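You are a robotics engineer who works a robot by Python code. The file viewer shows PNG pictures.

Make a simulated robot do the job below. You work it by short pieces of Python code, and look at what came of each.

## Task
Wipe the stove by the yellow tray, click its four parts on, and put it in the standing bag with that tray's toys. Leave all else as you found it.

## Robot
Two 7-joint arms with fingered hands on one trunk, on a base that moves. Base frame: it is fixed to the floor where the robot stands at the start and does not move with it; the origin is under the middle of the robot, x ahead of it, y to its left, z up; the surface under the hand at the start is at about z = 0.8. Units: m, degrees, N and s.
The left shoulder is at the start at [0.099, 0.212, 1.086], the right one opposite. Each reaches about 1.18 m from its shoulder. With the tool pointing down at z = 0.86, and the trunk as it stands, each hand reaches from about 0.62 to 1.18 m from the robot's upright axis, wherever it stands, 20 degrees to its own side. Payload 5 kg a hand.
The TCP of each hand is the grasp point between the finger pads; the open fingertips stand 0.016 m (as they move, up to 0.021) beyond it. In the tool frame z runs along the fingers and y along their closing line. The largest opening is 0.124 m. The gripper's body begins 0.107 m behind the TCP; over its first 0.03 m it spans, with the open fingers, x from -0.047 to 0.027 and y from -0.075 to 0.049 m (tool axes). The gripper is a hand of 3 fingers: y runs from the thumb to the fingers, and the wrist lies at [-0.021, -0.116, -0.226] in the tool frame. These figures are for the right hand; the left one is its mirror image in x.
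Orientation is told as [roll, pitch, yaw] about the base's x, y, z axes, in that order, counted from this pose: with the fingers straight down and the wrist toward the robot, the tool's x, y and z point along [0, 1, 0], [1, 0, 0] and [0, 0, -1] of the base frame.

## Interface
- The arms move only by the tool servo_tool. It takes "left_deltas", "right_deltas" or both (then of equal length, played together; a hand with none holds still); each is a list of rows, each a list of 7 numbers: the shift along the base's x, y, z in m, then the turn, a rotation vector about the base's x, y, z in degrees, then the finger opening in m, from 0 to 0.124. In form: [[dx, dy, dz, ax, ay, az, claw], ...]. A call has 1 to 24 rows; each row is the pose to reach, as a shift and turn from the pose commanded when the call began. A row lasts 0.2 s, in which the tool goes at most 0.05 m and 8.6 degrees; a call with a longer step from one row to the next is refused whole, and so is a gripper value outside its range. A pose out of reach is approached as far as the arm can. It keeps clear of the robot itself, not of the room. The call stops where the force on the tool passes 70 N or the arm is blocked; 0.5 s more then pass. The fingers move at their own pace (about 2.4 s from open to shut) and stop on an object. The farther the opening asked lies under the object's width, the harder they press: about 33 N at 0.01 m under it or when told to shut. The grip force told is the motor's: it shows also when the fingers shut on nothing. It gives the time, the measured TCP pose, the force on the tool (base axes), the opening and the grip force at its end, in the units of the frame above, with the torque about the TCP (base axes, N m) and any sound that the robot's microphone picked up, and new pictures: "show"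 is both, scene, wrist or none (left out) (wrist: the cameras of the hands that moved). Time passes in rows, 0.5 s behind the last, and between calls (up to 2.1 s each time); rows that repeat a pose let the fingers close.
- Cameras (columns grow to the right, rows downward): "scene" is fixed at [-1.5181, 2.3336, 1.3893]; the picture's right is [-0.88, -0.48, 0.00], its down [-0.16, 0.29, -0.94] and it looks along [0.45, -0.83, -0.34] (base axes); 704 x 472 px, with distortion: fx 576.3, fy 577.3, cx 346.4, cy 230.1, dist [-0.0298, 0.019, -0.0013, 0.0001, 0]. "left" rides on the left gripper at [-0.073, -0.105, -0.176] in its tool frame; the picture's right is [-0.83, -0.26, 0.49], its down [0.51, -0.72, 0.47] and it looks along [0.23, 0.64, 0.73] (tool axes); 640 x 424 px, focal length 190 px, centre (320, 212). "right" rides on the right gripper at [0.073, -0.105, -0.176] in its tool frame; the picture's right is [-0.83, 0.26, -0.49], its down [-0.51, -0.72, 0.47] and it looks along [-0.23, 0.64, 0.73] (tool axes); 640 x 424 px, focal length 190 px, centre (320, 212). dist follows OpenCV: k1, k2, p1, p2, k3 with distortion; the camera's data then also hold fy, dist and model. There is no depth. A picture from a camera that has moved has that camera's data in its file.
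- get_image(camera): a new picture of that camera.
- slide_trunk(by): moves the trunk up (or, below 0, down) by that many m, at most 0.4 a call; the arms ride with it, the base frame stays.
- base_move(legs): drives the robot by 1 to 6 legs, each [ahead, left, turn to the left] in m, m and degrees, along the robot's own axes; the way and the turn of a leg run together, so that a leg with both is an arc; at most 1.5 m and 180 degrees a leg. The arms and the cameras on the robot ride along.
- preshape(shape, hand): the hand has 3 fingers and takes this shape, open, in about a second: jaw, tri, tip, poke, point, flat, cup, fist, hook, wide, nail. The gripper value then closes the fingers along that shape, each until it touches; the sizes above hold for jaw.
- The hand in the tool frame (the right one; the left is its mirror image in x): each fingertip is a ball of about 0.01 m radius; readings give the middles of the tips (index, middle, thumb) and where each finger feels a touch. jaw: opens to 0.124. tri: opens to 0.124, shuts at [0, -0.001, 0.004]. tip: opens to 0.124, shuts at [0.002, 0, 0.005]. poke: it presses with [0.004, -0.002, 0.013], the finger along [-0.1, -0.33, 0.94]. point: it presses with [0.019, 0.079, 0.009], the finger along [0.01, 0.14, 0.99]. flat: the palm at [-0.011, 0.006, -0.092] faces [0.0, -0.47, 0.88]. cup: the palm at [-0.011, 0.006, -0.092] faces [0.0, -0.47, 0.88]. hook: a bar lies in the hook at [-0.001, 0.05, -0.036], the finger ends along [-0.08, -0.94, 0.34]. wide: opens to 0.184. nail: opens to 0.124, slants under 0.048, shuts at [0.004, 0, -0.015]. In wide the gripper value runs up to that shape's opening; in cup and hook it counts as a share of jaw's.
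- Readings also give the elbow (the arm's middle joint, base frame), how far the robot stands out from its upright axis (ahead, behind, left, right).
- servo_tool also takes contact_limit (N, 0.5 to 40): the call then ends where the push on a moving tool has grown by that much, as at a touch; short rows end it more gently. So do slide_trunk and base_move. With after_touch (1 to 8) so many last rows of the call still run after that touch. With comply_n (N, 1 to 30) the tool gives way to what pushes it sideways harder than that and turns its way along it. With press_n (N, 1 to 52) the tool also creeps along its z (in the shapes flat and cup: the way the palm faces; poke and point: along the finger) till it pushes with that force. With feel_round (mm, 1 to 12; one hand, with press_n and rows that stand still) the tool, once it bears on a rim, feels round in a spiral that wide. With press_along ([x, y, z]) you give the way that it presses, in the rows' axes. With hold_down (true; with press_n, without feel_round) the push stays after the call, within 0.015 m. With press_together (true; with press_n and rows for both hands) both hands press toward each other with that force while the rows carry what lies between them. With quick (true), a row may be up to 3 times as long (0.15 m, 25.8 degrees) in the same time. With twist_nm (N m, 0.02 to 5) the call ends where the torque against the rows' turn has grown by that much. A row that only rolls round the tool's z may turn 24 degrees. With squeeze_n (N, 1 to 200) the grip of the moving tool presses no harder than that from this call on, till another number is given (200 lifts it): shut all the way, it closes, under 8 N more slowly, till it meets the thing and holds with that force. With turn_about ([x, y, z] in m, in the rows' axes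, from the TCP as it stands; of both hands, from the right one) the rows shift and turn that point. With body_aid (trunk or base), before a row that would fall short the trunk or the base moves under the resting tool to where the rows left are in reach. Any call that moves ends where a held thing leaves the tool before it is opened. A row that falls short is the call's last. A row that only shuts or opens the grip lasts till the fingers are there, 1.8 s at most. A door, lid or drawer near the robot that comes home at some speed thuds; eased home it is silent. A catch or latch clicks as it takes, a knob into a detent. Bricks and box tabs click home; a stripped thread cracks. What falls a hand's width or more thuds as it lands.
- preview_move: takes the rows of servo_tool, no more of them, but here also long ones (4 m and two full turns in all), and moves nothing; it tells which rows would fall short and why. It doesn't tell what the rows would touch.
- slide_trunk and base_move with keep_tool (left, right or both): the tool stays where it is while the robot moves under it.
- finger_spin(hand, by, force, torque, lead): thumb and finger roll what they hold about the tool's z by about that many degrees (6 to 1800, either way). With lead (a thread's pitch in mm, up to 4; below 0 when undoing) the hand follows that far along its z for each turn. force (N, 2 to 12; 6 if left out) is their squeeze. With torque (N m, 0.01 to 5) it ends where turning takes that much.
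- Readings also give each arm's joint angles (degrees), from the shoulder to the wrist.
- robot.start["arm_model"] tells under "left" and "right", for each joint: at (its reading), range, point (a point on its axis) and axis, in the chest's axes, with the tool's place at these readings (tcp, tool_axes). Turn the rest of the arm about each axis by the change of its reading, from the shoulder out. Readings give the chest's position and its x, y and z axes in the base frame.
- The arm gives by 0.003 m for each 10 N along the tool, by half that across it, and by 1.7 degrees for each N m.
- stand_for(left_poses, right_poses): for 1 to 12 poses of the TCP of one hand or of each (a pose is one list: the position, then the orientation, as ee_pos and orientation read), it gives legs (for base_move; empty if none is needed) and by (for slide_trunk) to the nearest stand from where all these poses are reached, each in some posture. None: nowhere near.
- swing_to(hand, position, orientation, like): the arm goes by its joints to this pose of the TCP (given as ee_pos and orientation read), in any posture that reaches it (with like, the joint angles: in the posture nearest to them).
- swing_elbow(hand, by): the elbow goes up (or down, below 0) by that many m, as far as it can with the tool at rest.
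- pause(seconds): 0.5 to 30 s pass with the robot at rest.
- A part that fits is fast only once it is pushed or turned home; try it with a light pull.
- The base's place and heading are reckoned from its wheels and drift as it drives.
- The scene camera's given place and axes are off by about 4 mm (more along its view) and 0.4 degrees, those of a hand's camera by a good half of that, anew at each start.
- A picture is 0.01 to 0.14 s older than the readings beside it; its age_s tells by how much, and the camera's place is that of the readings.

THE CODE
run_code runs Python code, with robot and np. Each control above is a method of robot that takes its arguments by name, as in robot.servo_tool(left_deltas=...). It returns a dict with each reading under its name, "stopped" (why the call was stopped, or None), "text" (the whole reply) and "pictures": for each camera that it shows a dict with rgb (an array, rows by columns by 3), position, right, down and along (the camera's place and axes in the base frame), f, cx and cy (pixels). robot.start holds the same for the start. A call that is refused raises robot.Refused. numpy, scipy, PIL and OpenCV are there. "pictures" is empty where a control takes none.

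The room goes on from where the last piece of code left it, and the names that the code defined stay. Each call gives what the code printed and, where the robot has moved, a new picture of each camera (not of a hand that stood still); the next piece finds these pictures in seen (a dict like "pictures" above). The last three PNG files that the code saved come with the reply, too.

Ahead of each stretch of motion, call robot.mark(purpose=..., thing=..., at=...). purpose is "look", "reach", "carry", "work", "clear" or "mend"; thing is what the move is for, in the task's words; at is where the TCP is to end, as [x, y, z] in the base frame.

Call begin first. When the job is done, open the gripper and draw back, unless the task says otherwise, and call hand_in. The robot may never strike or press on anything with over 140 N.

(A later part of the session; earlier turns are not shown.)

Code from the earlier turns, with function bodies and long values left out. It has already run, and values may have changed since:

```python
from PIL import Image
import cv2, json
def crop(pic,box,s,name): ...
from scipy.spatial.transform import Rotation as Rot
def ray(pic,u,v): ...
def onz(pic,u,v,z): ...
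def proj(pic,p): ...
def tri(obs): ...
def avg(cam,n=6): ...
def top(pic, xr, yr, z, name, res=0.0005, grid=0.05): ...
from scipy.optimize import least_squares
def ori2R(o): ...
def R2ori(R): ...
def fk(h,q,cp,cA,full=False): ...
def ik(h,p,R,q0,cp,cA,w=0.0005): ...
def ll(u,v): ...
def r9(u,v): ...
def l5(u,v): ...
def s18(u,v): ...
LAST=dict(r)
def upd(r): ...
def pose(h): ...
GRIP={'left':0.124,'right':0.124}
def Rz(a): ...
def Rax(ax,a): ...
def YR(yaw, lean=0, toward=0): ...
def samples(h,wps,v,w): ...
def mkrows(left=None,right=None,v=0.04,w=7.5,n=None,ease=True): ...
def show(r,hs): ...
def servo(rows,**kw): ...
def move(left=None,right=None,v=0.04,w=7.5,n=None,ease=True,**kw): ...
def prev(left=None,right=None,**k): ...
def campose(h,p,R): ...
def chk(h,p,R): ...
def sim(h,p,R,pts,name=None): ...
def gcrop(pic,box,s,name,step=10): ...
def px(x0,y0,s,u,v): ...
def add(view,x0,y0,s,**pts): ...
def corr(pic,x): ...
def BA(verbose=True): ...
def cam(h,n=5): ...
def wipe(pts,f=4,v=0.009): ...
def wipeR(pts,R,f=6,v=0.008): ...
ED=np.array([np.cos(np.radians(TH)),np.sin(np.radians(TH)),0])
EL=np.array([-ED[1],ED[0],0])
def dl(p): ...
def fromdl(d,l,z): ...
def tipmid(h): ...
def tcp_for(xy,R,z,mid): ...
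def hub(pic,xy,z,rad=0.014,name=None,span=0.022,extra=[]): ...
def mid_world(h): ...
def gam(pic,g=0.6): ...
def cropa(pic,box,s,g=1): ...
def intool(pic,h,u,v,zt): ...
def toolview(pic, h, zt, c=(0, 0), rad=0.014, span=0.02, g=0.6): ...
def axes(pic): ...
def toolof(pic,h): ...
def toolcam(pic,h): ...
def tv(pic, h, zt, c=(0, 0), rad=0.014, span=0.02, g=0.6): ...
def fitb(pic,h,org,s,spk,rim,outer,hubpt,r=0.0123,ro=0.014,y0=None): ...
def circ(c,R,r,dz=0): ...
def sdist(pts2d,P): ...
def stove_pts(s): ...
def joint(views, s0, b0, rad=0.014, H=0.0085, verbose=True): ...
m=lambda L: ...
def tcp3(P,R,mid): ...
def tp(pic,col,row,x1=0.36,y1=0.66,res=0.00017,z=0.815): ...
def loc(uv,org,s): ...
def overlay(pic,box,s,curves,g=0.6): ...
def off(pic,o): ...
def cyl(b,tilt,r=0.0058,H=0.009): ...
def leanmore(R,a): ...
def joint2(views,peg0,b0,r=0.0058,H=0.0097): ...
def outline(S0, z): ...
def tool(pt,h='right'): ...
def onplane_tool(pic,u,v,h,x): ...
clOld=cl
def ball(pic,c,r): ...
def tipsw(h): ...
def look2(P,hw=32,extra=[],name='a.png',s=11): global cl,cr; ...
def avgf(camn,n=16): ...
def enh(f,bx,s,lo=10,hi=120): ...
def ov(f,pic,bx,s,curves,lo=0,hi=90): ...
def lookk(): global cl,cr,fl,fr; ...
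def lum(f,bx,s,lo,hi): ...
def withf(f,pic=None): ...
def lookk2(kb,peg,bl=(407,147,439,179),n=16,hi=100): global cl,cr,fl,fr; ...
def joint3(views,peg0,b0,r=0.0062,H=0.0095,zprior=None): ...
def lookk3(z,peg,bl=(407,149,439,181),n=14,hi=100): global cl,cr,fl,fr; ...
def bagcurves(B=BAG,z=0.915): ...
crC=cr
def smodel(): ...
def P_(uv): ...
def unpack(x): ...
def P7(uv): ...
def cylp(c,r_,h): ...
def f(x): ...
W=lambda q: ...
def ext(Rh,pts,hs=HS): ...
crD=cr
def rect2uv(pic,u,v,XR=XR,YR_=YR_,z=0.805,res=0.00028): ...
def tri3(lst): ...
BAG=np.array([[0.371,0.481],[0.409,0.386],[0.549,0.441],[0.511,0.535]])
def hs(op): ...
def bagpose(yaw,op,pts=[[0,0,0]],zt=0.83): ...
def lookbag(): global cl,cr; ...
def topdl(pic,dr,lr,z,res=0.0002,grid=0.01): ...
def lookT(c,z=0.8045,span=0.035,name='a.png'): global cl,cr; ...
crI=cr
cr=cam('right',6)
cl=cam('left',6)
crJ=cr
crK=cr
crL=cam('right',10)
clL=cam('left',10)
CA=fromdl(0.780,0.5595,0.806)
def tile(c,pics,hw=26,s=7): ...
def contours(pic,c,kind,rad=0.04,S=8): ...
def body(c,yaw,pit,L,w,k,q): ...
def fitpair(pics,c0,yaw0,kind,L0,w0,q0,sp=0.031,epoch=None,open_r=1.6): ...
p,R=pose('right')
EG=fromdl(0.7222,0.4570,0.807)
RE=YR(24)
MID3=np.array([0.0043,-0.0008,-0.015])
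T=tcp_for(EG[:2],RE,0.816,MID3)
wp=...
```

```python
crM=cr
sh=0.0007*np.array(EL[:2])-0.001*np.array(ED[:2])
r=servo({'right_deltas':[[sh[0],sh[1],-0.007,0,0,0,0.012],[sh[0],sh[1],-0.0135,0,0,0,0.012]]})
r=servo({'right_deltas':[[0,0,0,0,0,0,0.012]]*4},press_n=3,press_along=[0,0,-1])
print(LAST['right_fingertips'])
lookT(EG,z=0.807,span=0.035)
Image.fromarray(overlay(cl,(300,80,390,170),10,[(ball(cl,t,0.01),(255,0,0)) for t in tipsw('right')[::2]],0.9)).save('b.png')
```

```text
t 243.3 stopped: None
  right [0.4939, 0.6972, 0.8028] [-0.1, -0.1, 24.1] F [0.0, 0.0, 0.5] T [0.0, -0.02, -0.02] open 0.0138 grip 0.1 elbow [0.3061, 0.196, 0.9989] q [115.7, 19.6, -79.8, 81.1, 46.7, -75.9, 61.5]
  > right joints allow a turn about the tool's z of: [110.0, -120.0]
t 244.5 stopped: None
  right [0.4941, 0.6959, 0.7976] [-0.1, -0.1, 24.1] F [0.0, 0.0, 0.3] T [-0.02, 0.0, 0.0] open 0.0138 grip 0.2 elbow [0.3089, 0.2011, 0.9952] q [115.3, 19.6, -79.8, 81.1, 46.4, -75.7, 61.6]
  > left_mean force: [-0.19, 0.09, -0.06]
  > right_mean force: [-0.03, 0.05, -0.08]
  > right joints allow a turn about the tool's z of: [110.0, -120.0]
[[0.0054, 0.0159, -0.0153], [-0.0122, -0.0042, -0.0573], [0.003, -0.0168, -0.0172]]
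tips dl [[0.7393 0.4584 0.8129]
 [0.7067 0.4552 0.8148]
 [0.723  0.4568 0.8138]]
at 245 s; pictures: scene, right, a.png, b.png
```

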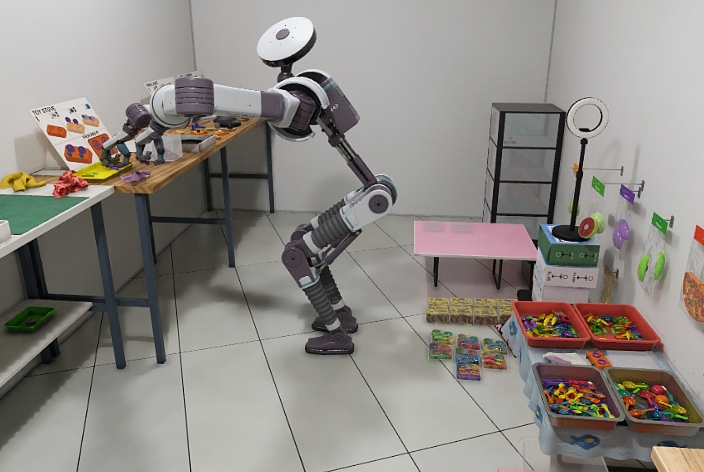

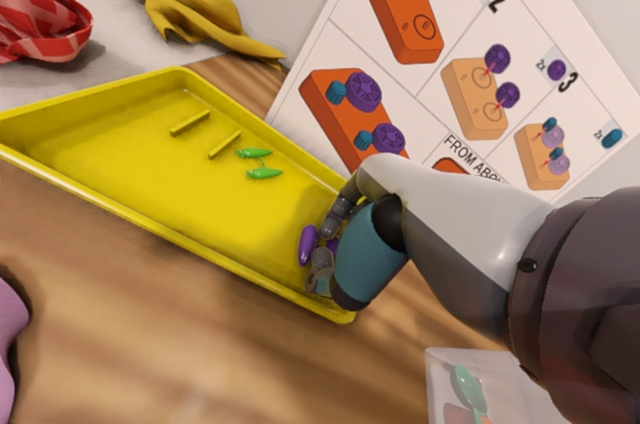

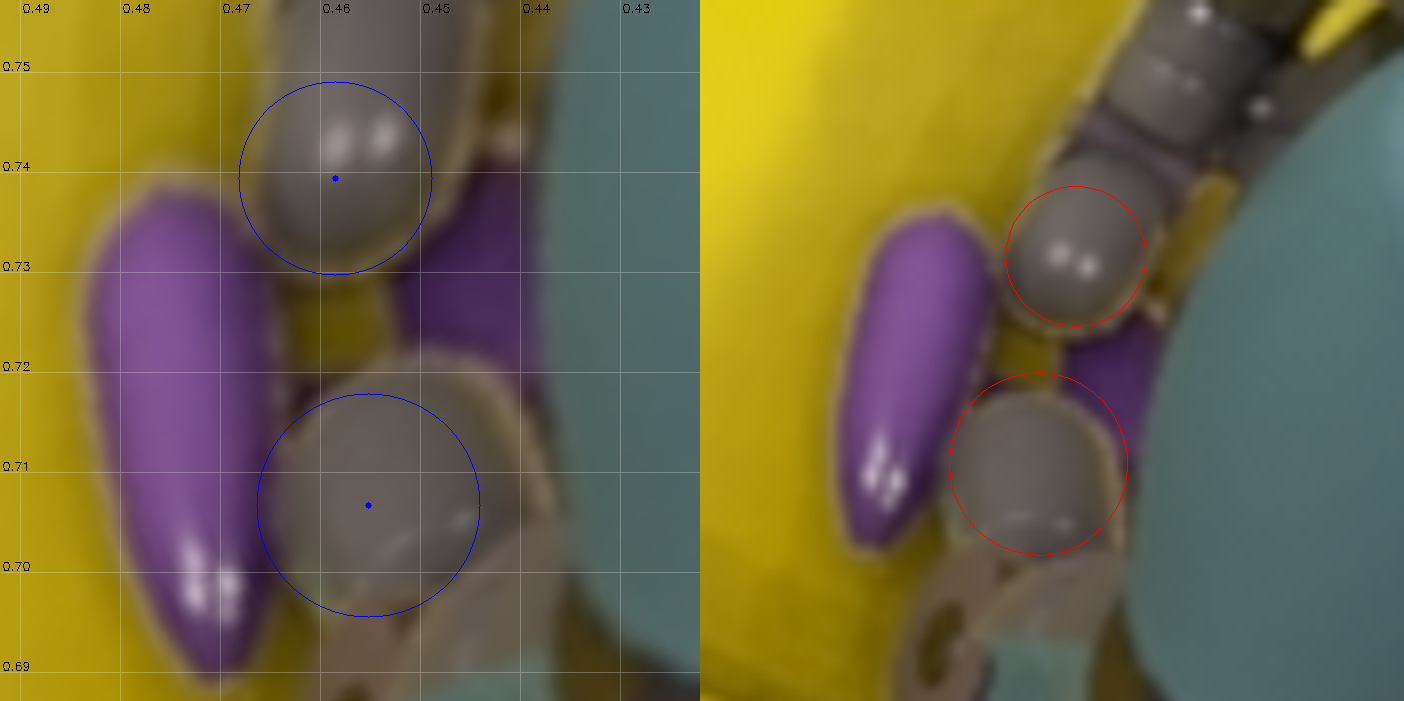

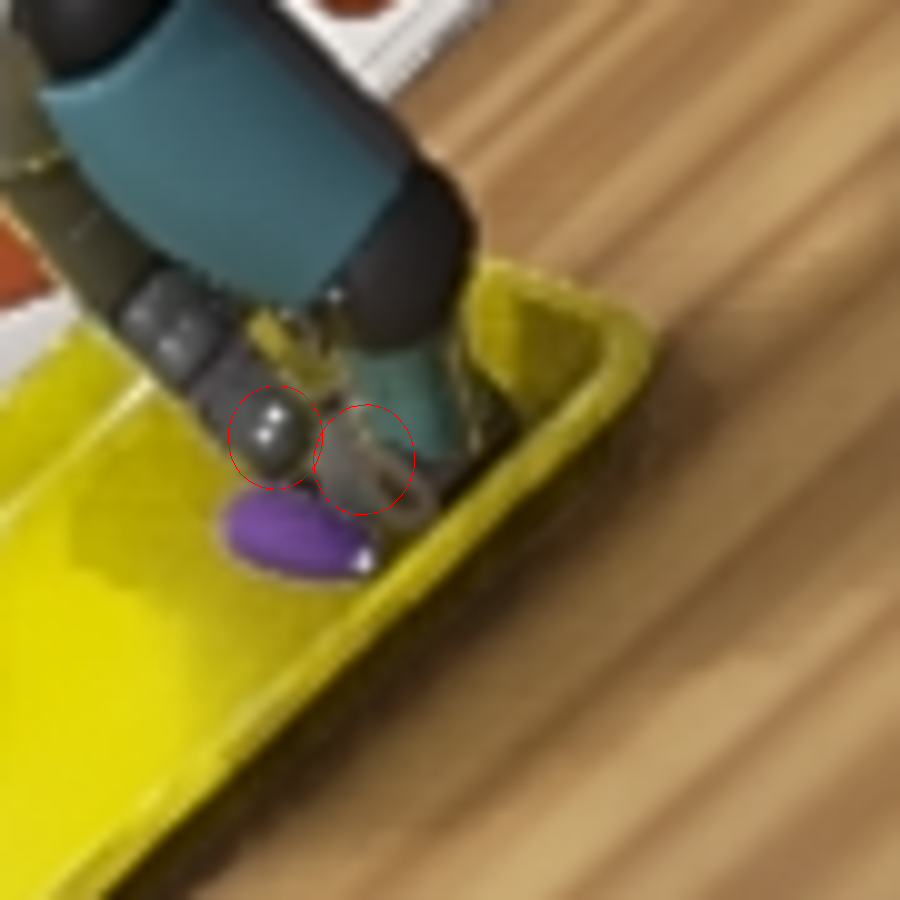

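```python
r=servo({'right_deltas':[[0,0,0,0,0,0,0.0]]*3},squeeze_n=5)
print(LAST['right_fingertips'])
cr_before=cam('right',4)
robot.mark(purpose="carry",thing="purple vegetables (into the standing bag)",at=[0.463,0.468,0.855])
r=servo({'right_deltas':[[0,0,z,0,0,0,0] for z in(0.005,0.013,0.022)]})
print(LAST['right_fingertips'])
cr=cam('right',6);cl=cam('left',6)
bx=(280,200,370,300)
Image.fromarray(np.hstack([cropa(cr_before,bx,7,0.8),cropa(cr,bx,7,0.8)])).save('a.png')
Image.fromarray(cropa(cl,(300,80,390,170),10,0.9)).save('b.png')
```

```text
t 246.2 stopped: None
  right [0.4927, 0.6966, 0.7989] [-0.1, -0.1, 24.1] F [0.3, 0.1, 2.1] T [0.01, -0.01, 0.01] open 0.0 grip 4.7 elbow [0.3054, 0.1993, 0.9944] q [115.3, 19.6, -79.8, 81.1, 46.4, -75.7, 61.6]
  > left_mean force: [-0.03, 0.19, 0.01]
  > right_mean force: [0.0, -0.12, 0.31]
  > right joints allow a turn about the tool's z of: [110.0, -120.0]
[[0.0054, 0.0069, -0.0155], [-0.0134, -0.0056, -0.0641], [0.0033, -0.0108, -0.0169]]
t 247.3 stopped: None
  right [0.4925, 0.6973, 0.82] [-0.1, -0.1, 24.1] F [-1.1, -1.0, 0.1] T [0.01, 0.01, -0.01] open 0.0 grip 4.8 elbow [0.3055, 0.1994, 1.0033] q [116.3, 19.6, -78.8, 81.4, 47.2, -77.1, 60.9]
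  > right joints allow a turn about the tool's z of: [110.0, -120.0]
[[0.0065, 0.007, -0.0155], [-0.0126, -0.0043, -0.0695], [0.0026, -0.0086, -0.0172]]
at 247 s; pictures: scene, right, a.png, b.png
```

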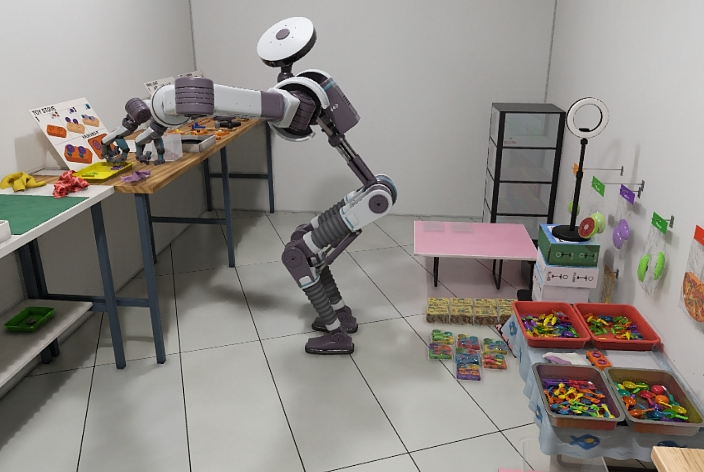

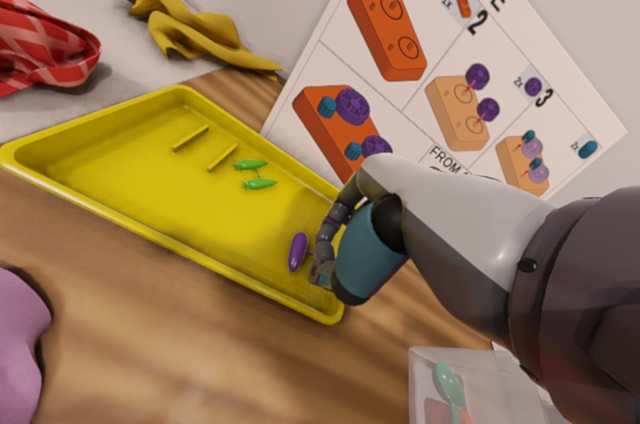

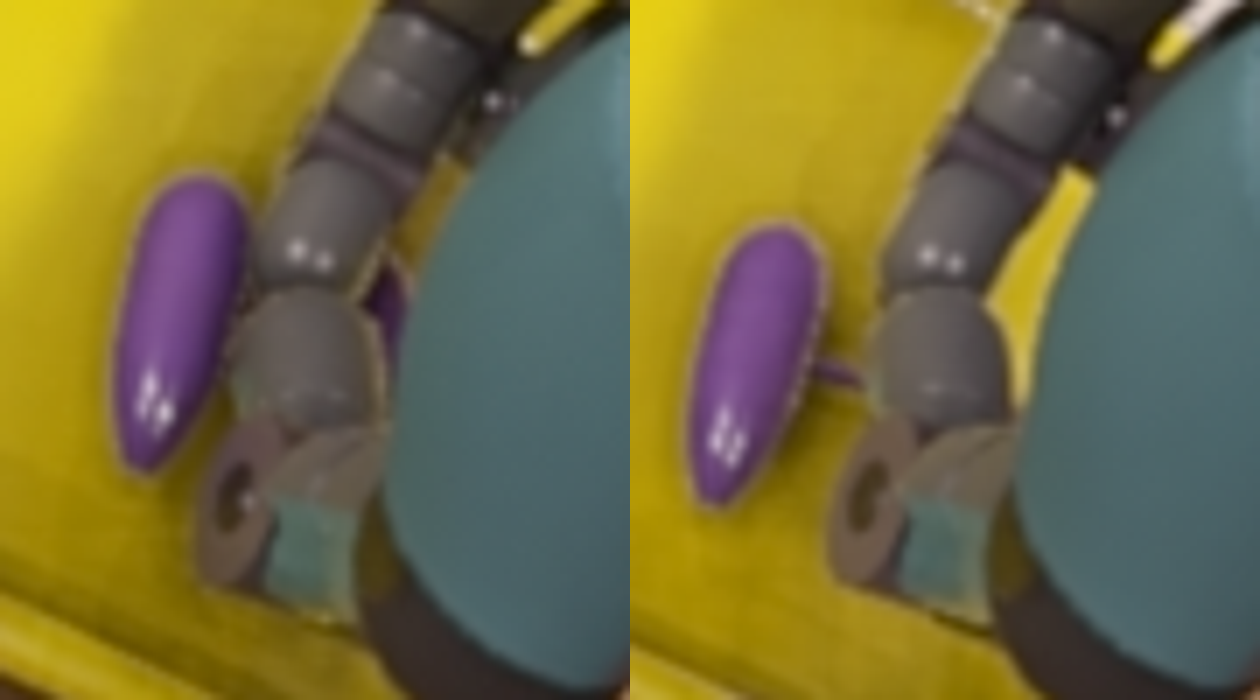

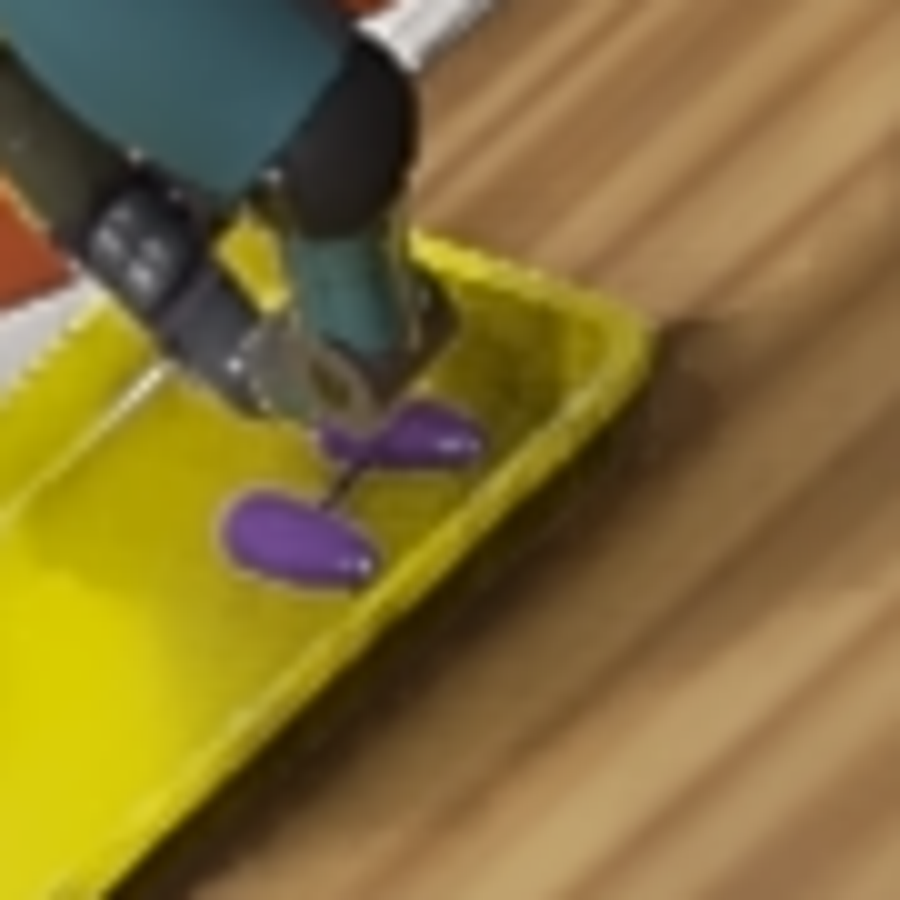

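```python
lookT(EG,z=0.807,span=0.04)
```

```text
tips dl [[0.7294 0.4612 0.8355]
 [0.714  0.4569 0.8372]
 [0.7217 0.459  0.8363]]
at 247 s; pictures: a.png
```

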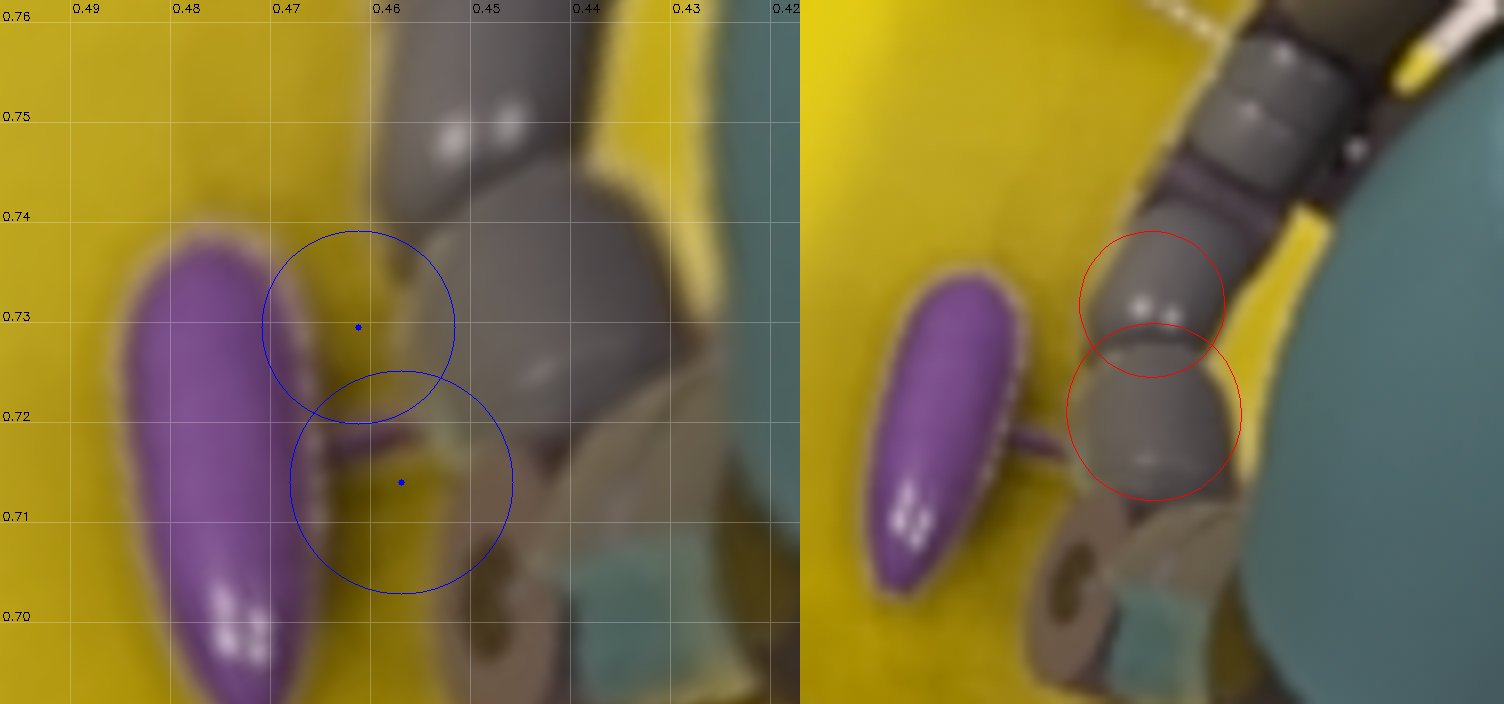

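```python
p,R=pose('right')
robot.mark(purpose="mend",thing="purple vegetables (slide them off the tray's wall to grip them)",at=[0.477,0.738,0.798])
m0=p+R@MID3
m1=m0+np.r_[0.044*np.array(EL[:2])+0.003*np.array(ED[:2]),0]
R1=YR(11)
def at(m,Rh,z): return tcp_for(m[:2],Rh,z,MID3)
rows=[[0,0,-0.007,0,0,0,0.012],[0,0,-0.015,0,0,0,0.012],[0,0,-0.0205,0,0,0,0.012],[0,0,-0.0218,0,0,0,0.012]]
for k in(0.1,0.3,0.52,0.74,0.92,1.0):
    Rk=YR(24.1-13*k);q=at(m0+(m1-m0)*k,Rk,0)-p;rows.append([q[0],q[1],-0.0218,0,0,-13*k,0.012])
q=at(m1,R1,0)-p
rows+=[[q[0],q[1],-0.016,0,0,-13,0.012],[q[0],q[1],-0.006,0,0,-13,0.016]]
m2=m1-0.003*np.array([np.cos(np.radians(19)),np.sin(np.radians(19)),0])+0.005*np.array([np.cos(np.radians(19)),np.sin(np.radians(19)),0])
for k in np.arange(1,13)/12:
    yaw=11.1+97*k;q=at(m1+(m2-m1)*k,YR(yaw),0)-p;rows.append([q[0],q[1],0.0,0,0,yaw-24.1,min(0.016+0.05*k,0.048)])
print(len(rows))
r=servo({'right_deltas':np.round(rows,5).tolist()})
print(LAST['right_fingertips'])
lookT(m2,z=0.807,span=0.05)
Image.fromarray(overlay(cl,(280,80,380,180),9,[(ball(cl,t,0.01),(255,0,0)) for t in tipsw('right')[::2]],0.9)).save('b.png')
```

```text
24
t 252.5 stopped: None
  right [0.4821, 0.7456, 0.8198] [-0.2, -0.5, 108.2] F [-0.3, 0.2, 0.1] T [0.0, -0.01, -0.02] open 0.0486 grip 0.0 elbow [0.288, 0.2767, 0.9946] q [114.5, 9.5, -66.6, 50.5, 95.4, -73.3, -50.8]
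  > right joints allow a turn about the tool's z of: [170.0, -20.0]
[[0.0033, 0.0339, -0.0138], [-0.0132, -0.0054, -0.0564], [0.0034, -0.0345, -0.0162]]
tips dl [[0.7309 0.537  0.8339]
 [0.7255 0.4688 0.8357]
 [0.7282 0.5029 0.8348]]
at 253 s; pictures: scene, right, a.png, b.png
```

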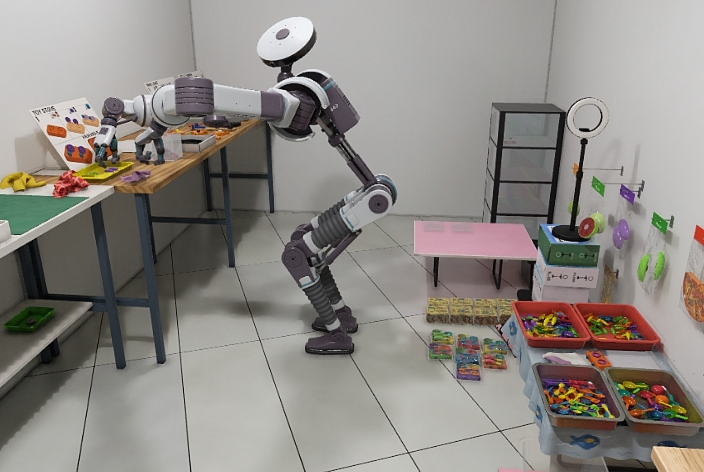

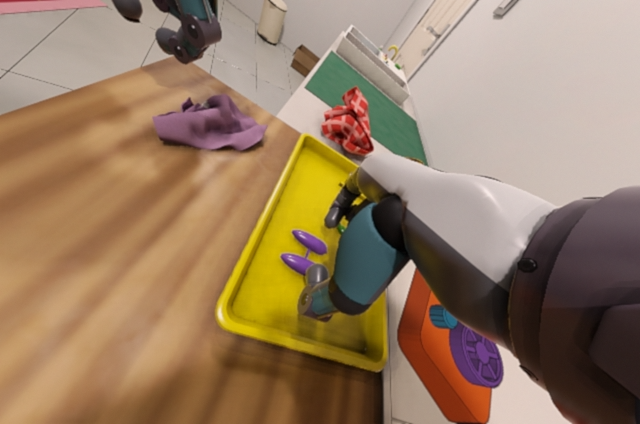

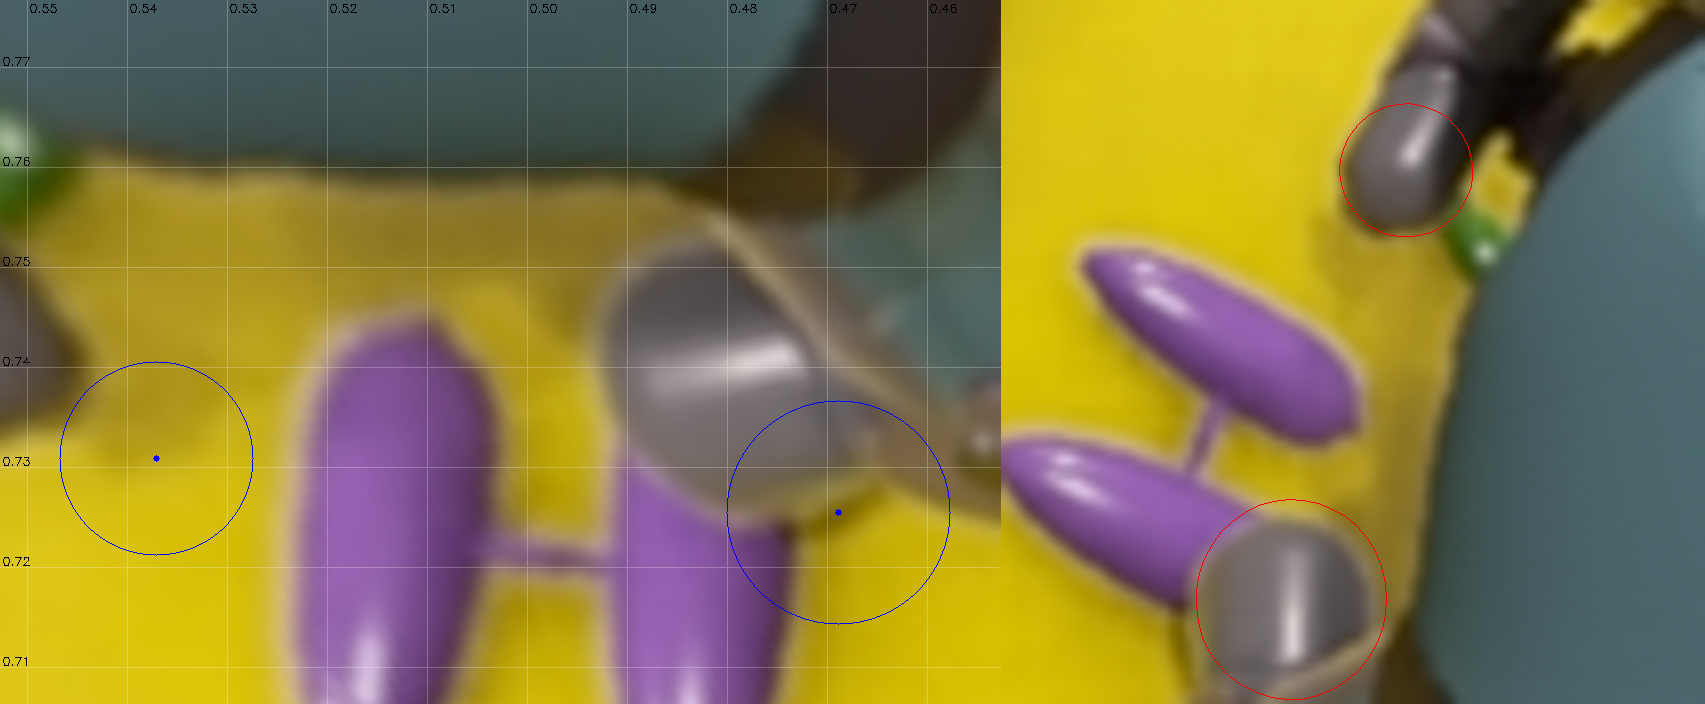

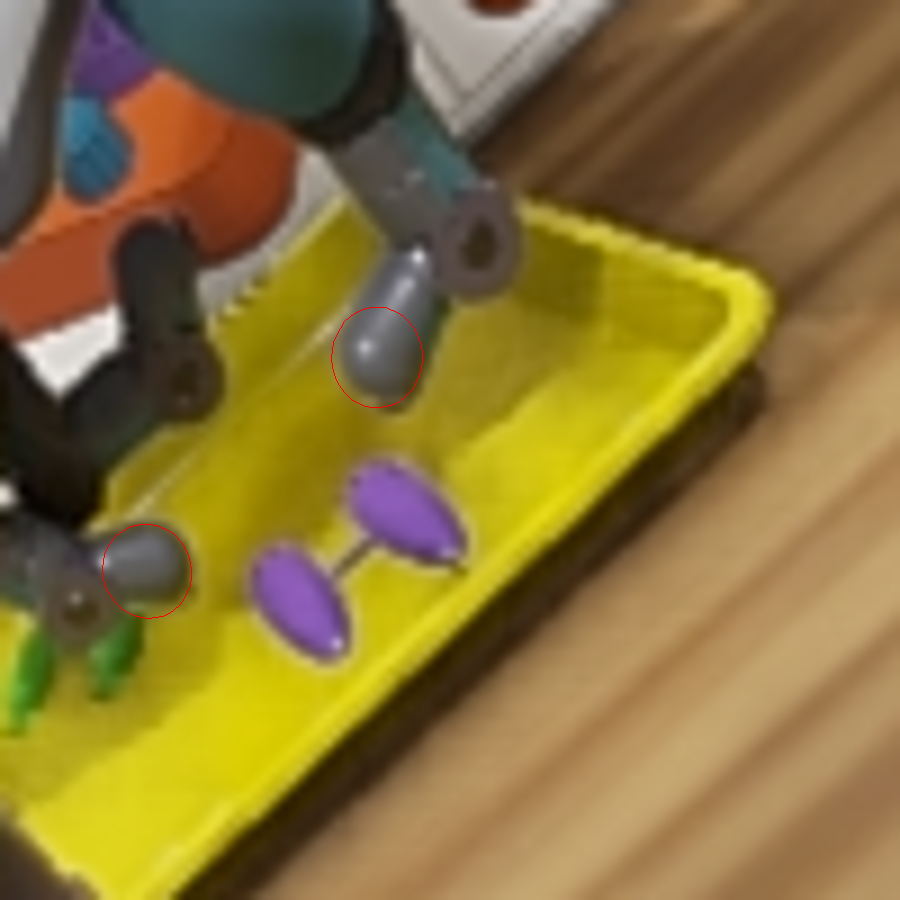

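```python
print(pose('right'), GRIP, MID3)
```

```text
(array([0.4821, 0.7456, 0.8198]), array([[-9.49975778e-01, -3.12323026e-01,  5.90436138e-04],
       [-3.12304078e-01,  9.49935879e-01,  9.38016665e-03],
       [-3.49051850e-03,  8.72653550e-03, -9.99955831e-01]])) {'left': 0.024, 'right': 0.048} [ 0.0043 -0.0008 -0.015 ]
at 253 s; pictures: none, as the robot has not moved
```

```python
lookT(fromdl(0.723,0.500,0.8045),0.8055,0.05)
Image.fromarray(np.asarray(cr['rgb']).astype(np.uint8)).resize((1280,848),Image.LANCZOS).save('b.png')
print(LAST['right_fingertips'])
```

```text
tips dl [[0.7309 0.537  0.8339]
 [0.7255 0.4688 0.8357]
 [0.7282 0.5029 0.8348]]
[[0.0033, 0.0339, -0.0138], [-0.0132, -0.0054, -0.0564], [0.0034, -0.0345, -0.0162]]
at 253 s; pictures: a.png, b.png
```

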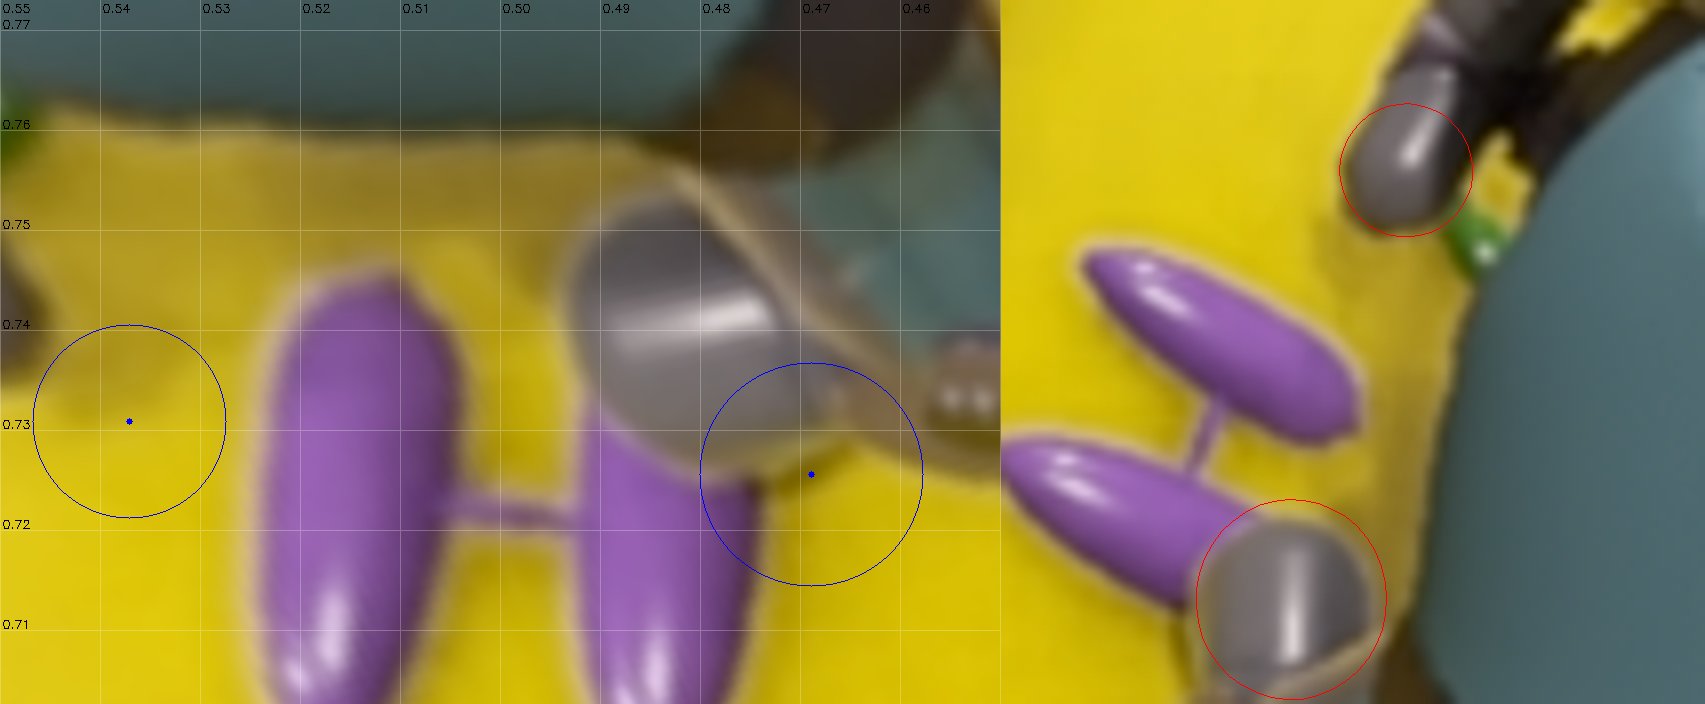

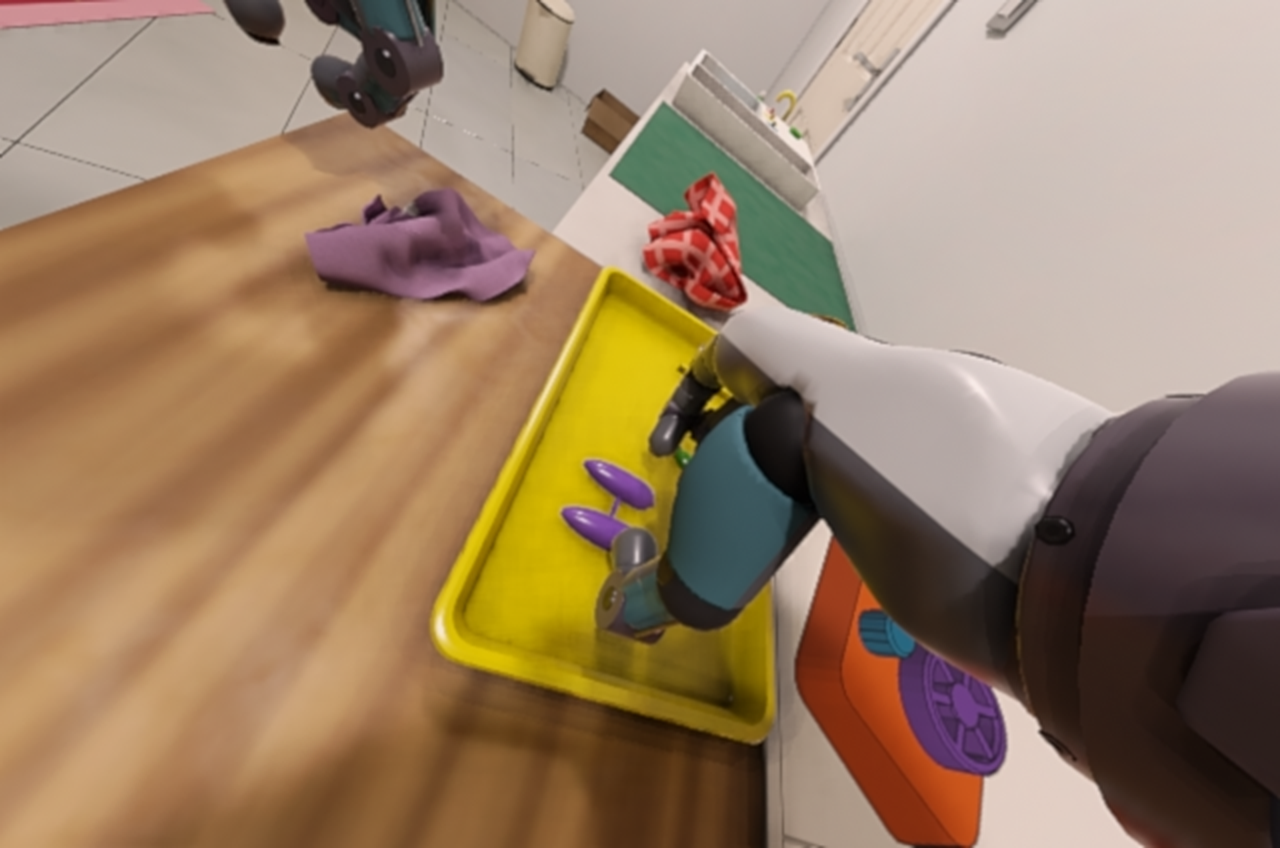

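```python
p,R=pose('right')
R=YR(108.2)
tgt=p+np.append(-0.005*EL[:2]-0.002*ED[:2],0);tgt[2]=0.8005
robot.mark(purpose='reach',thing='purple toy pair',at=tgt.round(4).tolist())
mid=tgt.copy();mid[2]=0.812
r=move(right=[(mid,R,0.048),(tgt,R,0.048)],v=0.008,contact_limit=4)
r=servo({'right_deltas':[[0,0,0,0,0,0,0.048]]*3},press_n=3,press_along=[0,0,-1])
lookT(fromdl(0.723,0.500,0.8045),0.8065,0.05)
```

```text
t 253.9 stopped: None
  right [0.4808, 0.7413, 0.7996] [0.1, 0.2, 108.1] F [0.1, 0.0, -0.2] T [-0.02, -0.03, 0.03] open 0.0484 grip 0.0 elbow [0.2867, 0.2745, 0.9867] q [114.0, 9.8, -68.6, 50.3, 96.4, -72.4, -51.2]
  > right joints allow a turn about the tool's z of: [180.0, -20.0]
t 254.8 stopped: None
  right [0.4807, 0.742, 0.799] [0.1, 0.0, 108.1] F [0.0, 0.2, 3.0] T [0.08, 0.05, -0.03] open 0.0484 grip 0.1 elbow [0.2859, 0.2765, 0.9895] q [113.9, 9.8, -68.4, 50.2, 96.3, -72.3, -51.3]
  > left_mean force: [-0.08, -0.09, 0.19]
  > right_mean force: [0.5, -0.44, 1.4]
  > right_touch: [[0.0076, 0.0291, -0.0036], -, -]
  > right joints allow a turn about the tool's z of: [180.0, -20.0]
tips dl [[0.728  0.5339 0.8147]
 [0.7229 0.4662 0.8152]
 [0.7254 0.5    0.815 ]]
at 255 s; pictures: scene, right, a.png
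```

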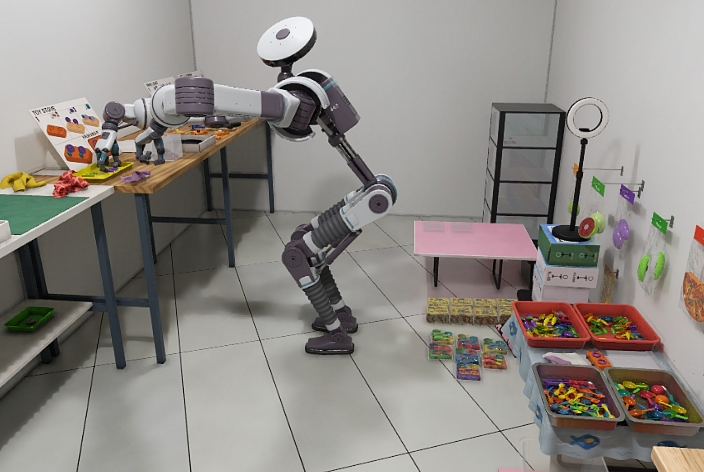

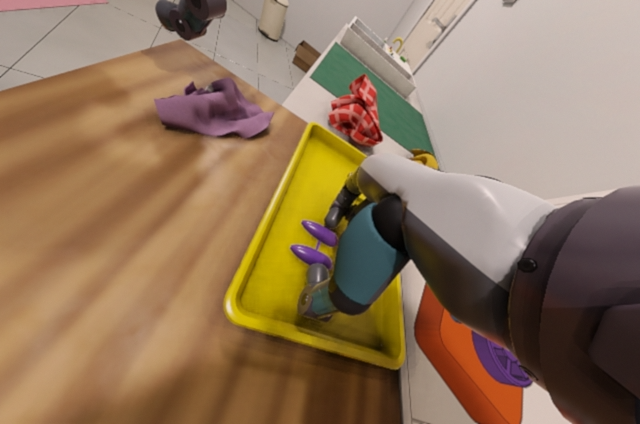

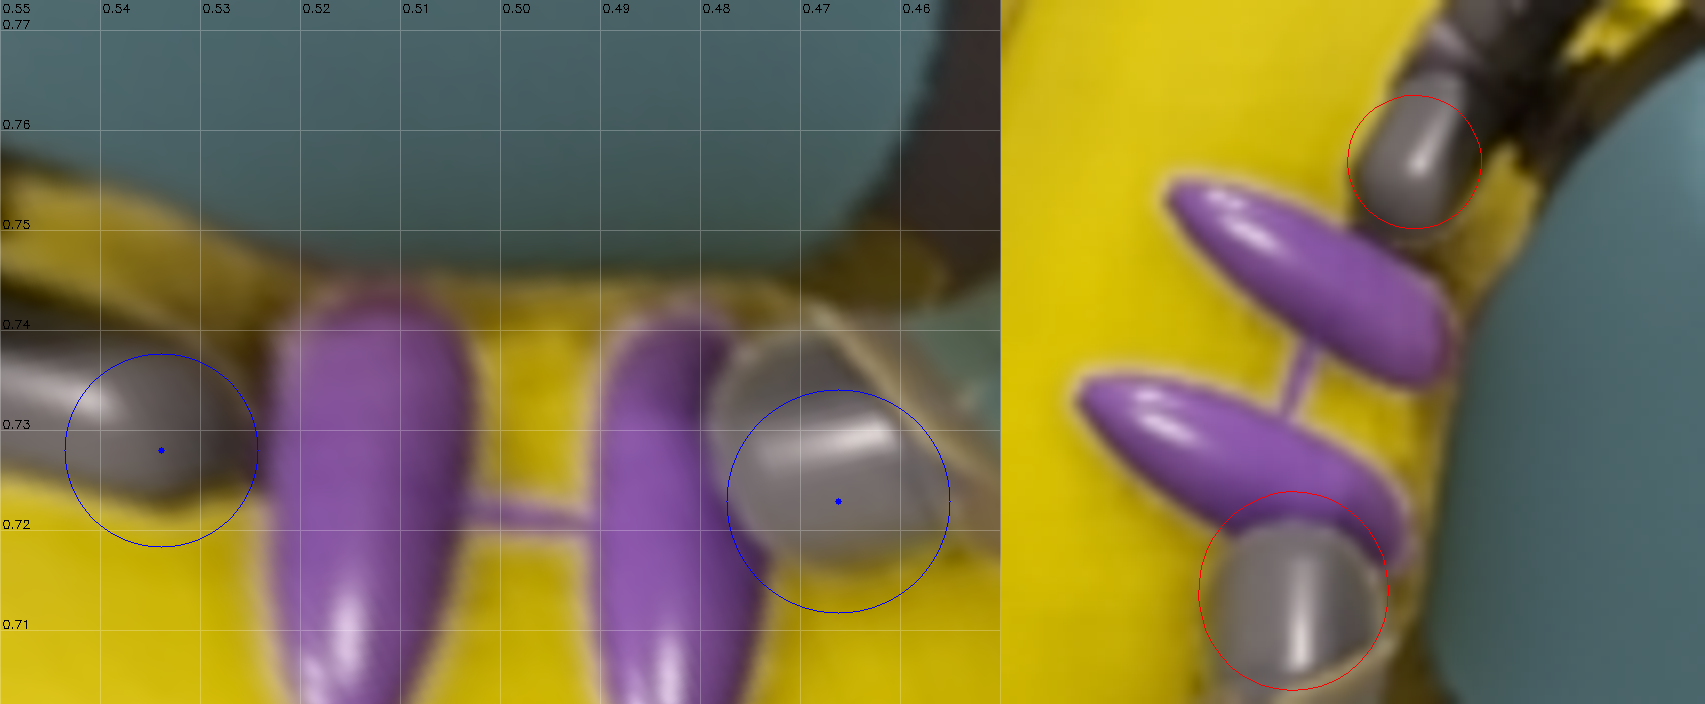

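```python
p,R=pose('right')
robot.mark(purpose='reach',thing='purple toy pair',at=p.round(4).tolist())
r=servo({'right_deltas':[[0,0,0,0,0,0,0.0]]*3},press_n=3,press_along=[0,0,-1],squeeze_n=5)
lookT(fromdl(0.723,0.500,0.8045),0.8065,0.05)
print(LAST['right_fingertips'])
```

```text
t 256.2 stopped: None
  right [0.4806, 0.7418, 0.7986] [0.1, 0.1, 108.1] F [0.4, -0.2, 3.5] T [0.03, 0.02, 0.0] open 0.041 grip 4.9 elbow [0.2859, 0.2765, 0.9895] q [113.9, 9.8, -68.5, 50.2, 96.3, -72.3, -51.3]
  > left_mean force: [-0.12, 0.22, 0.23]
  > right_mean force: [-0.02, 0.41, 2.91]
  > right_touch: [[-0.0009, 0.0242, -0.0058], -, [-0.0019, -0.0244, -0.0065]]
  > right joints allow a turn about the tool's z of: [180.0, -20.0]
tips dl [[0.727  0.5308 0.8139]
 [0.7231 0.469  0.8138]
 [0.7251 0.4999 0.8138]]
[[0.0042, 0.0304, -0.0153], [-0.0133, -0.0052, -0.0654], [0.0032, -0.0315, -0.0151]]
at 256 s; pictures: scene, right, a.png
```

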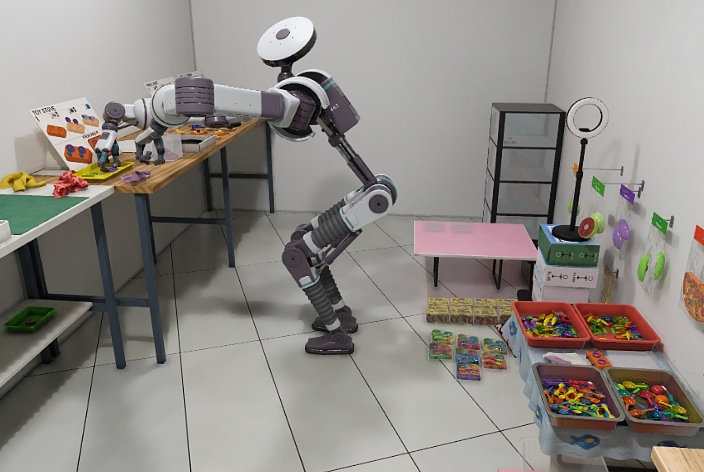

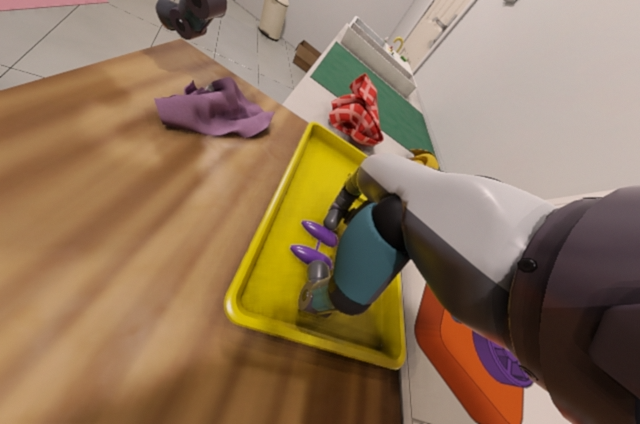

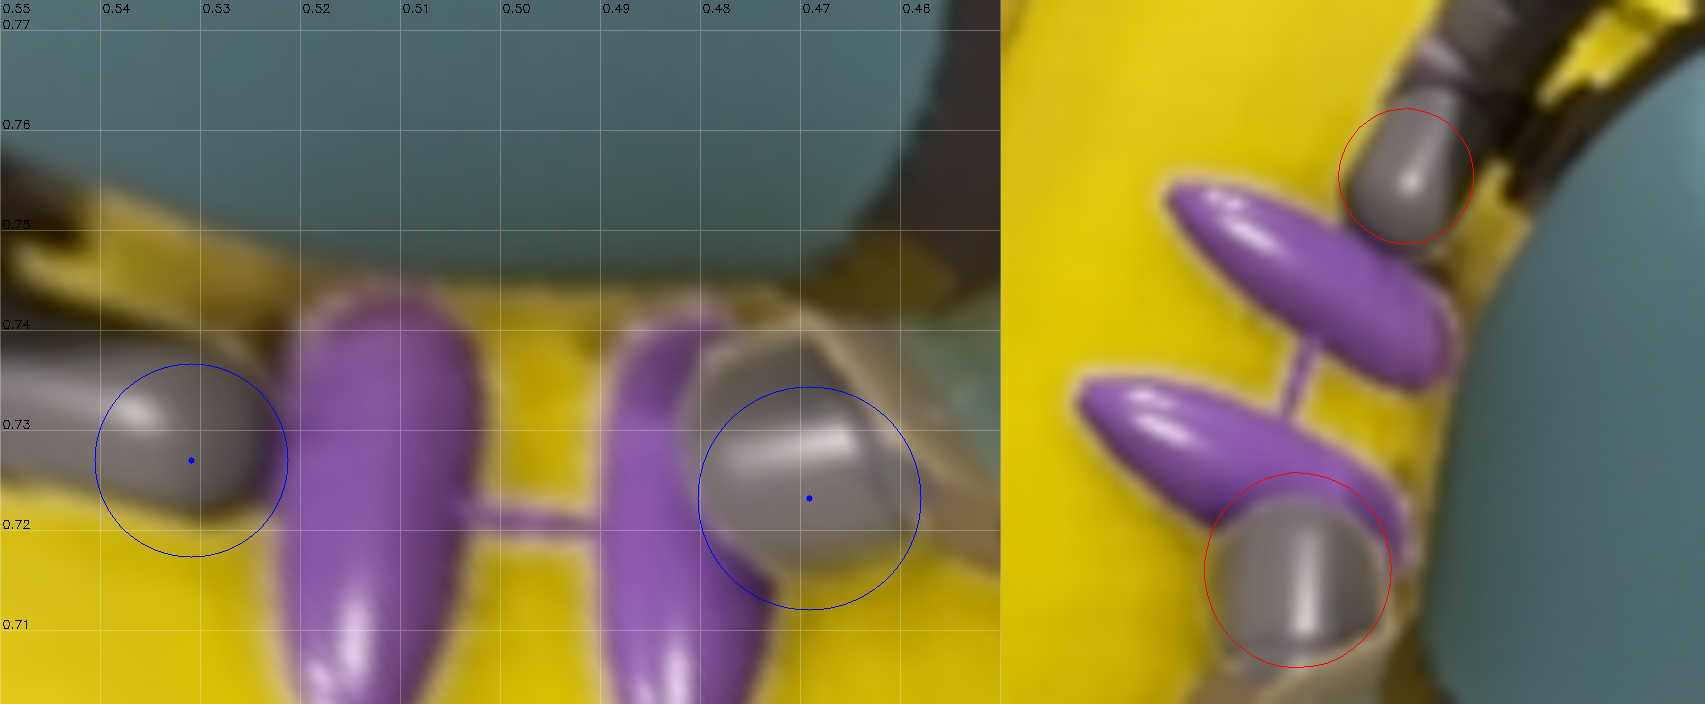

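```python
p,R=pose('right')
robot.mark(purpose='carry',thing='purple toy pair',at=(p+[0,0,0.032]).round(4).tolist())
r=servo({'right_deltas':[[0,0,z,0,0,0,0.0] for z in (0.005,0.012,0.020,0.028,0.032)]})
p,R=pose('right')
lookT(fromdl(0.723,0.500,0.8045),p[2]+0.008,0.05)
print(LAST['right_fingertips'])
```

```text
t 257.5 stopped: stopped in row 4 (right hand): the held thing left the tool; the commanded pose is now the measured one
  right [0.4815, 0.7412, 0.8096] [0.2, 0.3, 108.1] F [-0.2, -0.8, -0.3] T [-0.01, -0.01, 0.0] open 0.028 grip 0.1 elbow [0.2877, 0.2751, 0.9925] q [114.4, 9.8, -67.8, 50.6, 96.0, -73.1, -50.6]
  > right joints allow a turn about the tool's z of: [180.0, -30.0]
  > stopped in row 4 (right hand): the held thing left the tool; the commanded pose is now the measured one
tips dl [[0.7272 0.521  0.8239]
 [0.7242 0.4751 0.8258]
 [0.7257 0.498  0.8249]]
[[0.0039, 0.0214, -0.0144], [-0.0128, -0.0036, -0.0569], [0.0033, -0.0246, -0.0161]]
at 258 s; pictures: scene, right, a.png
```

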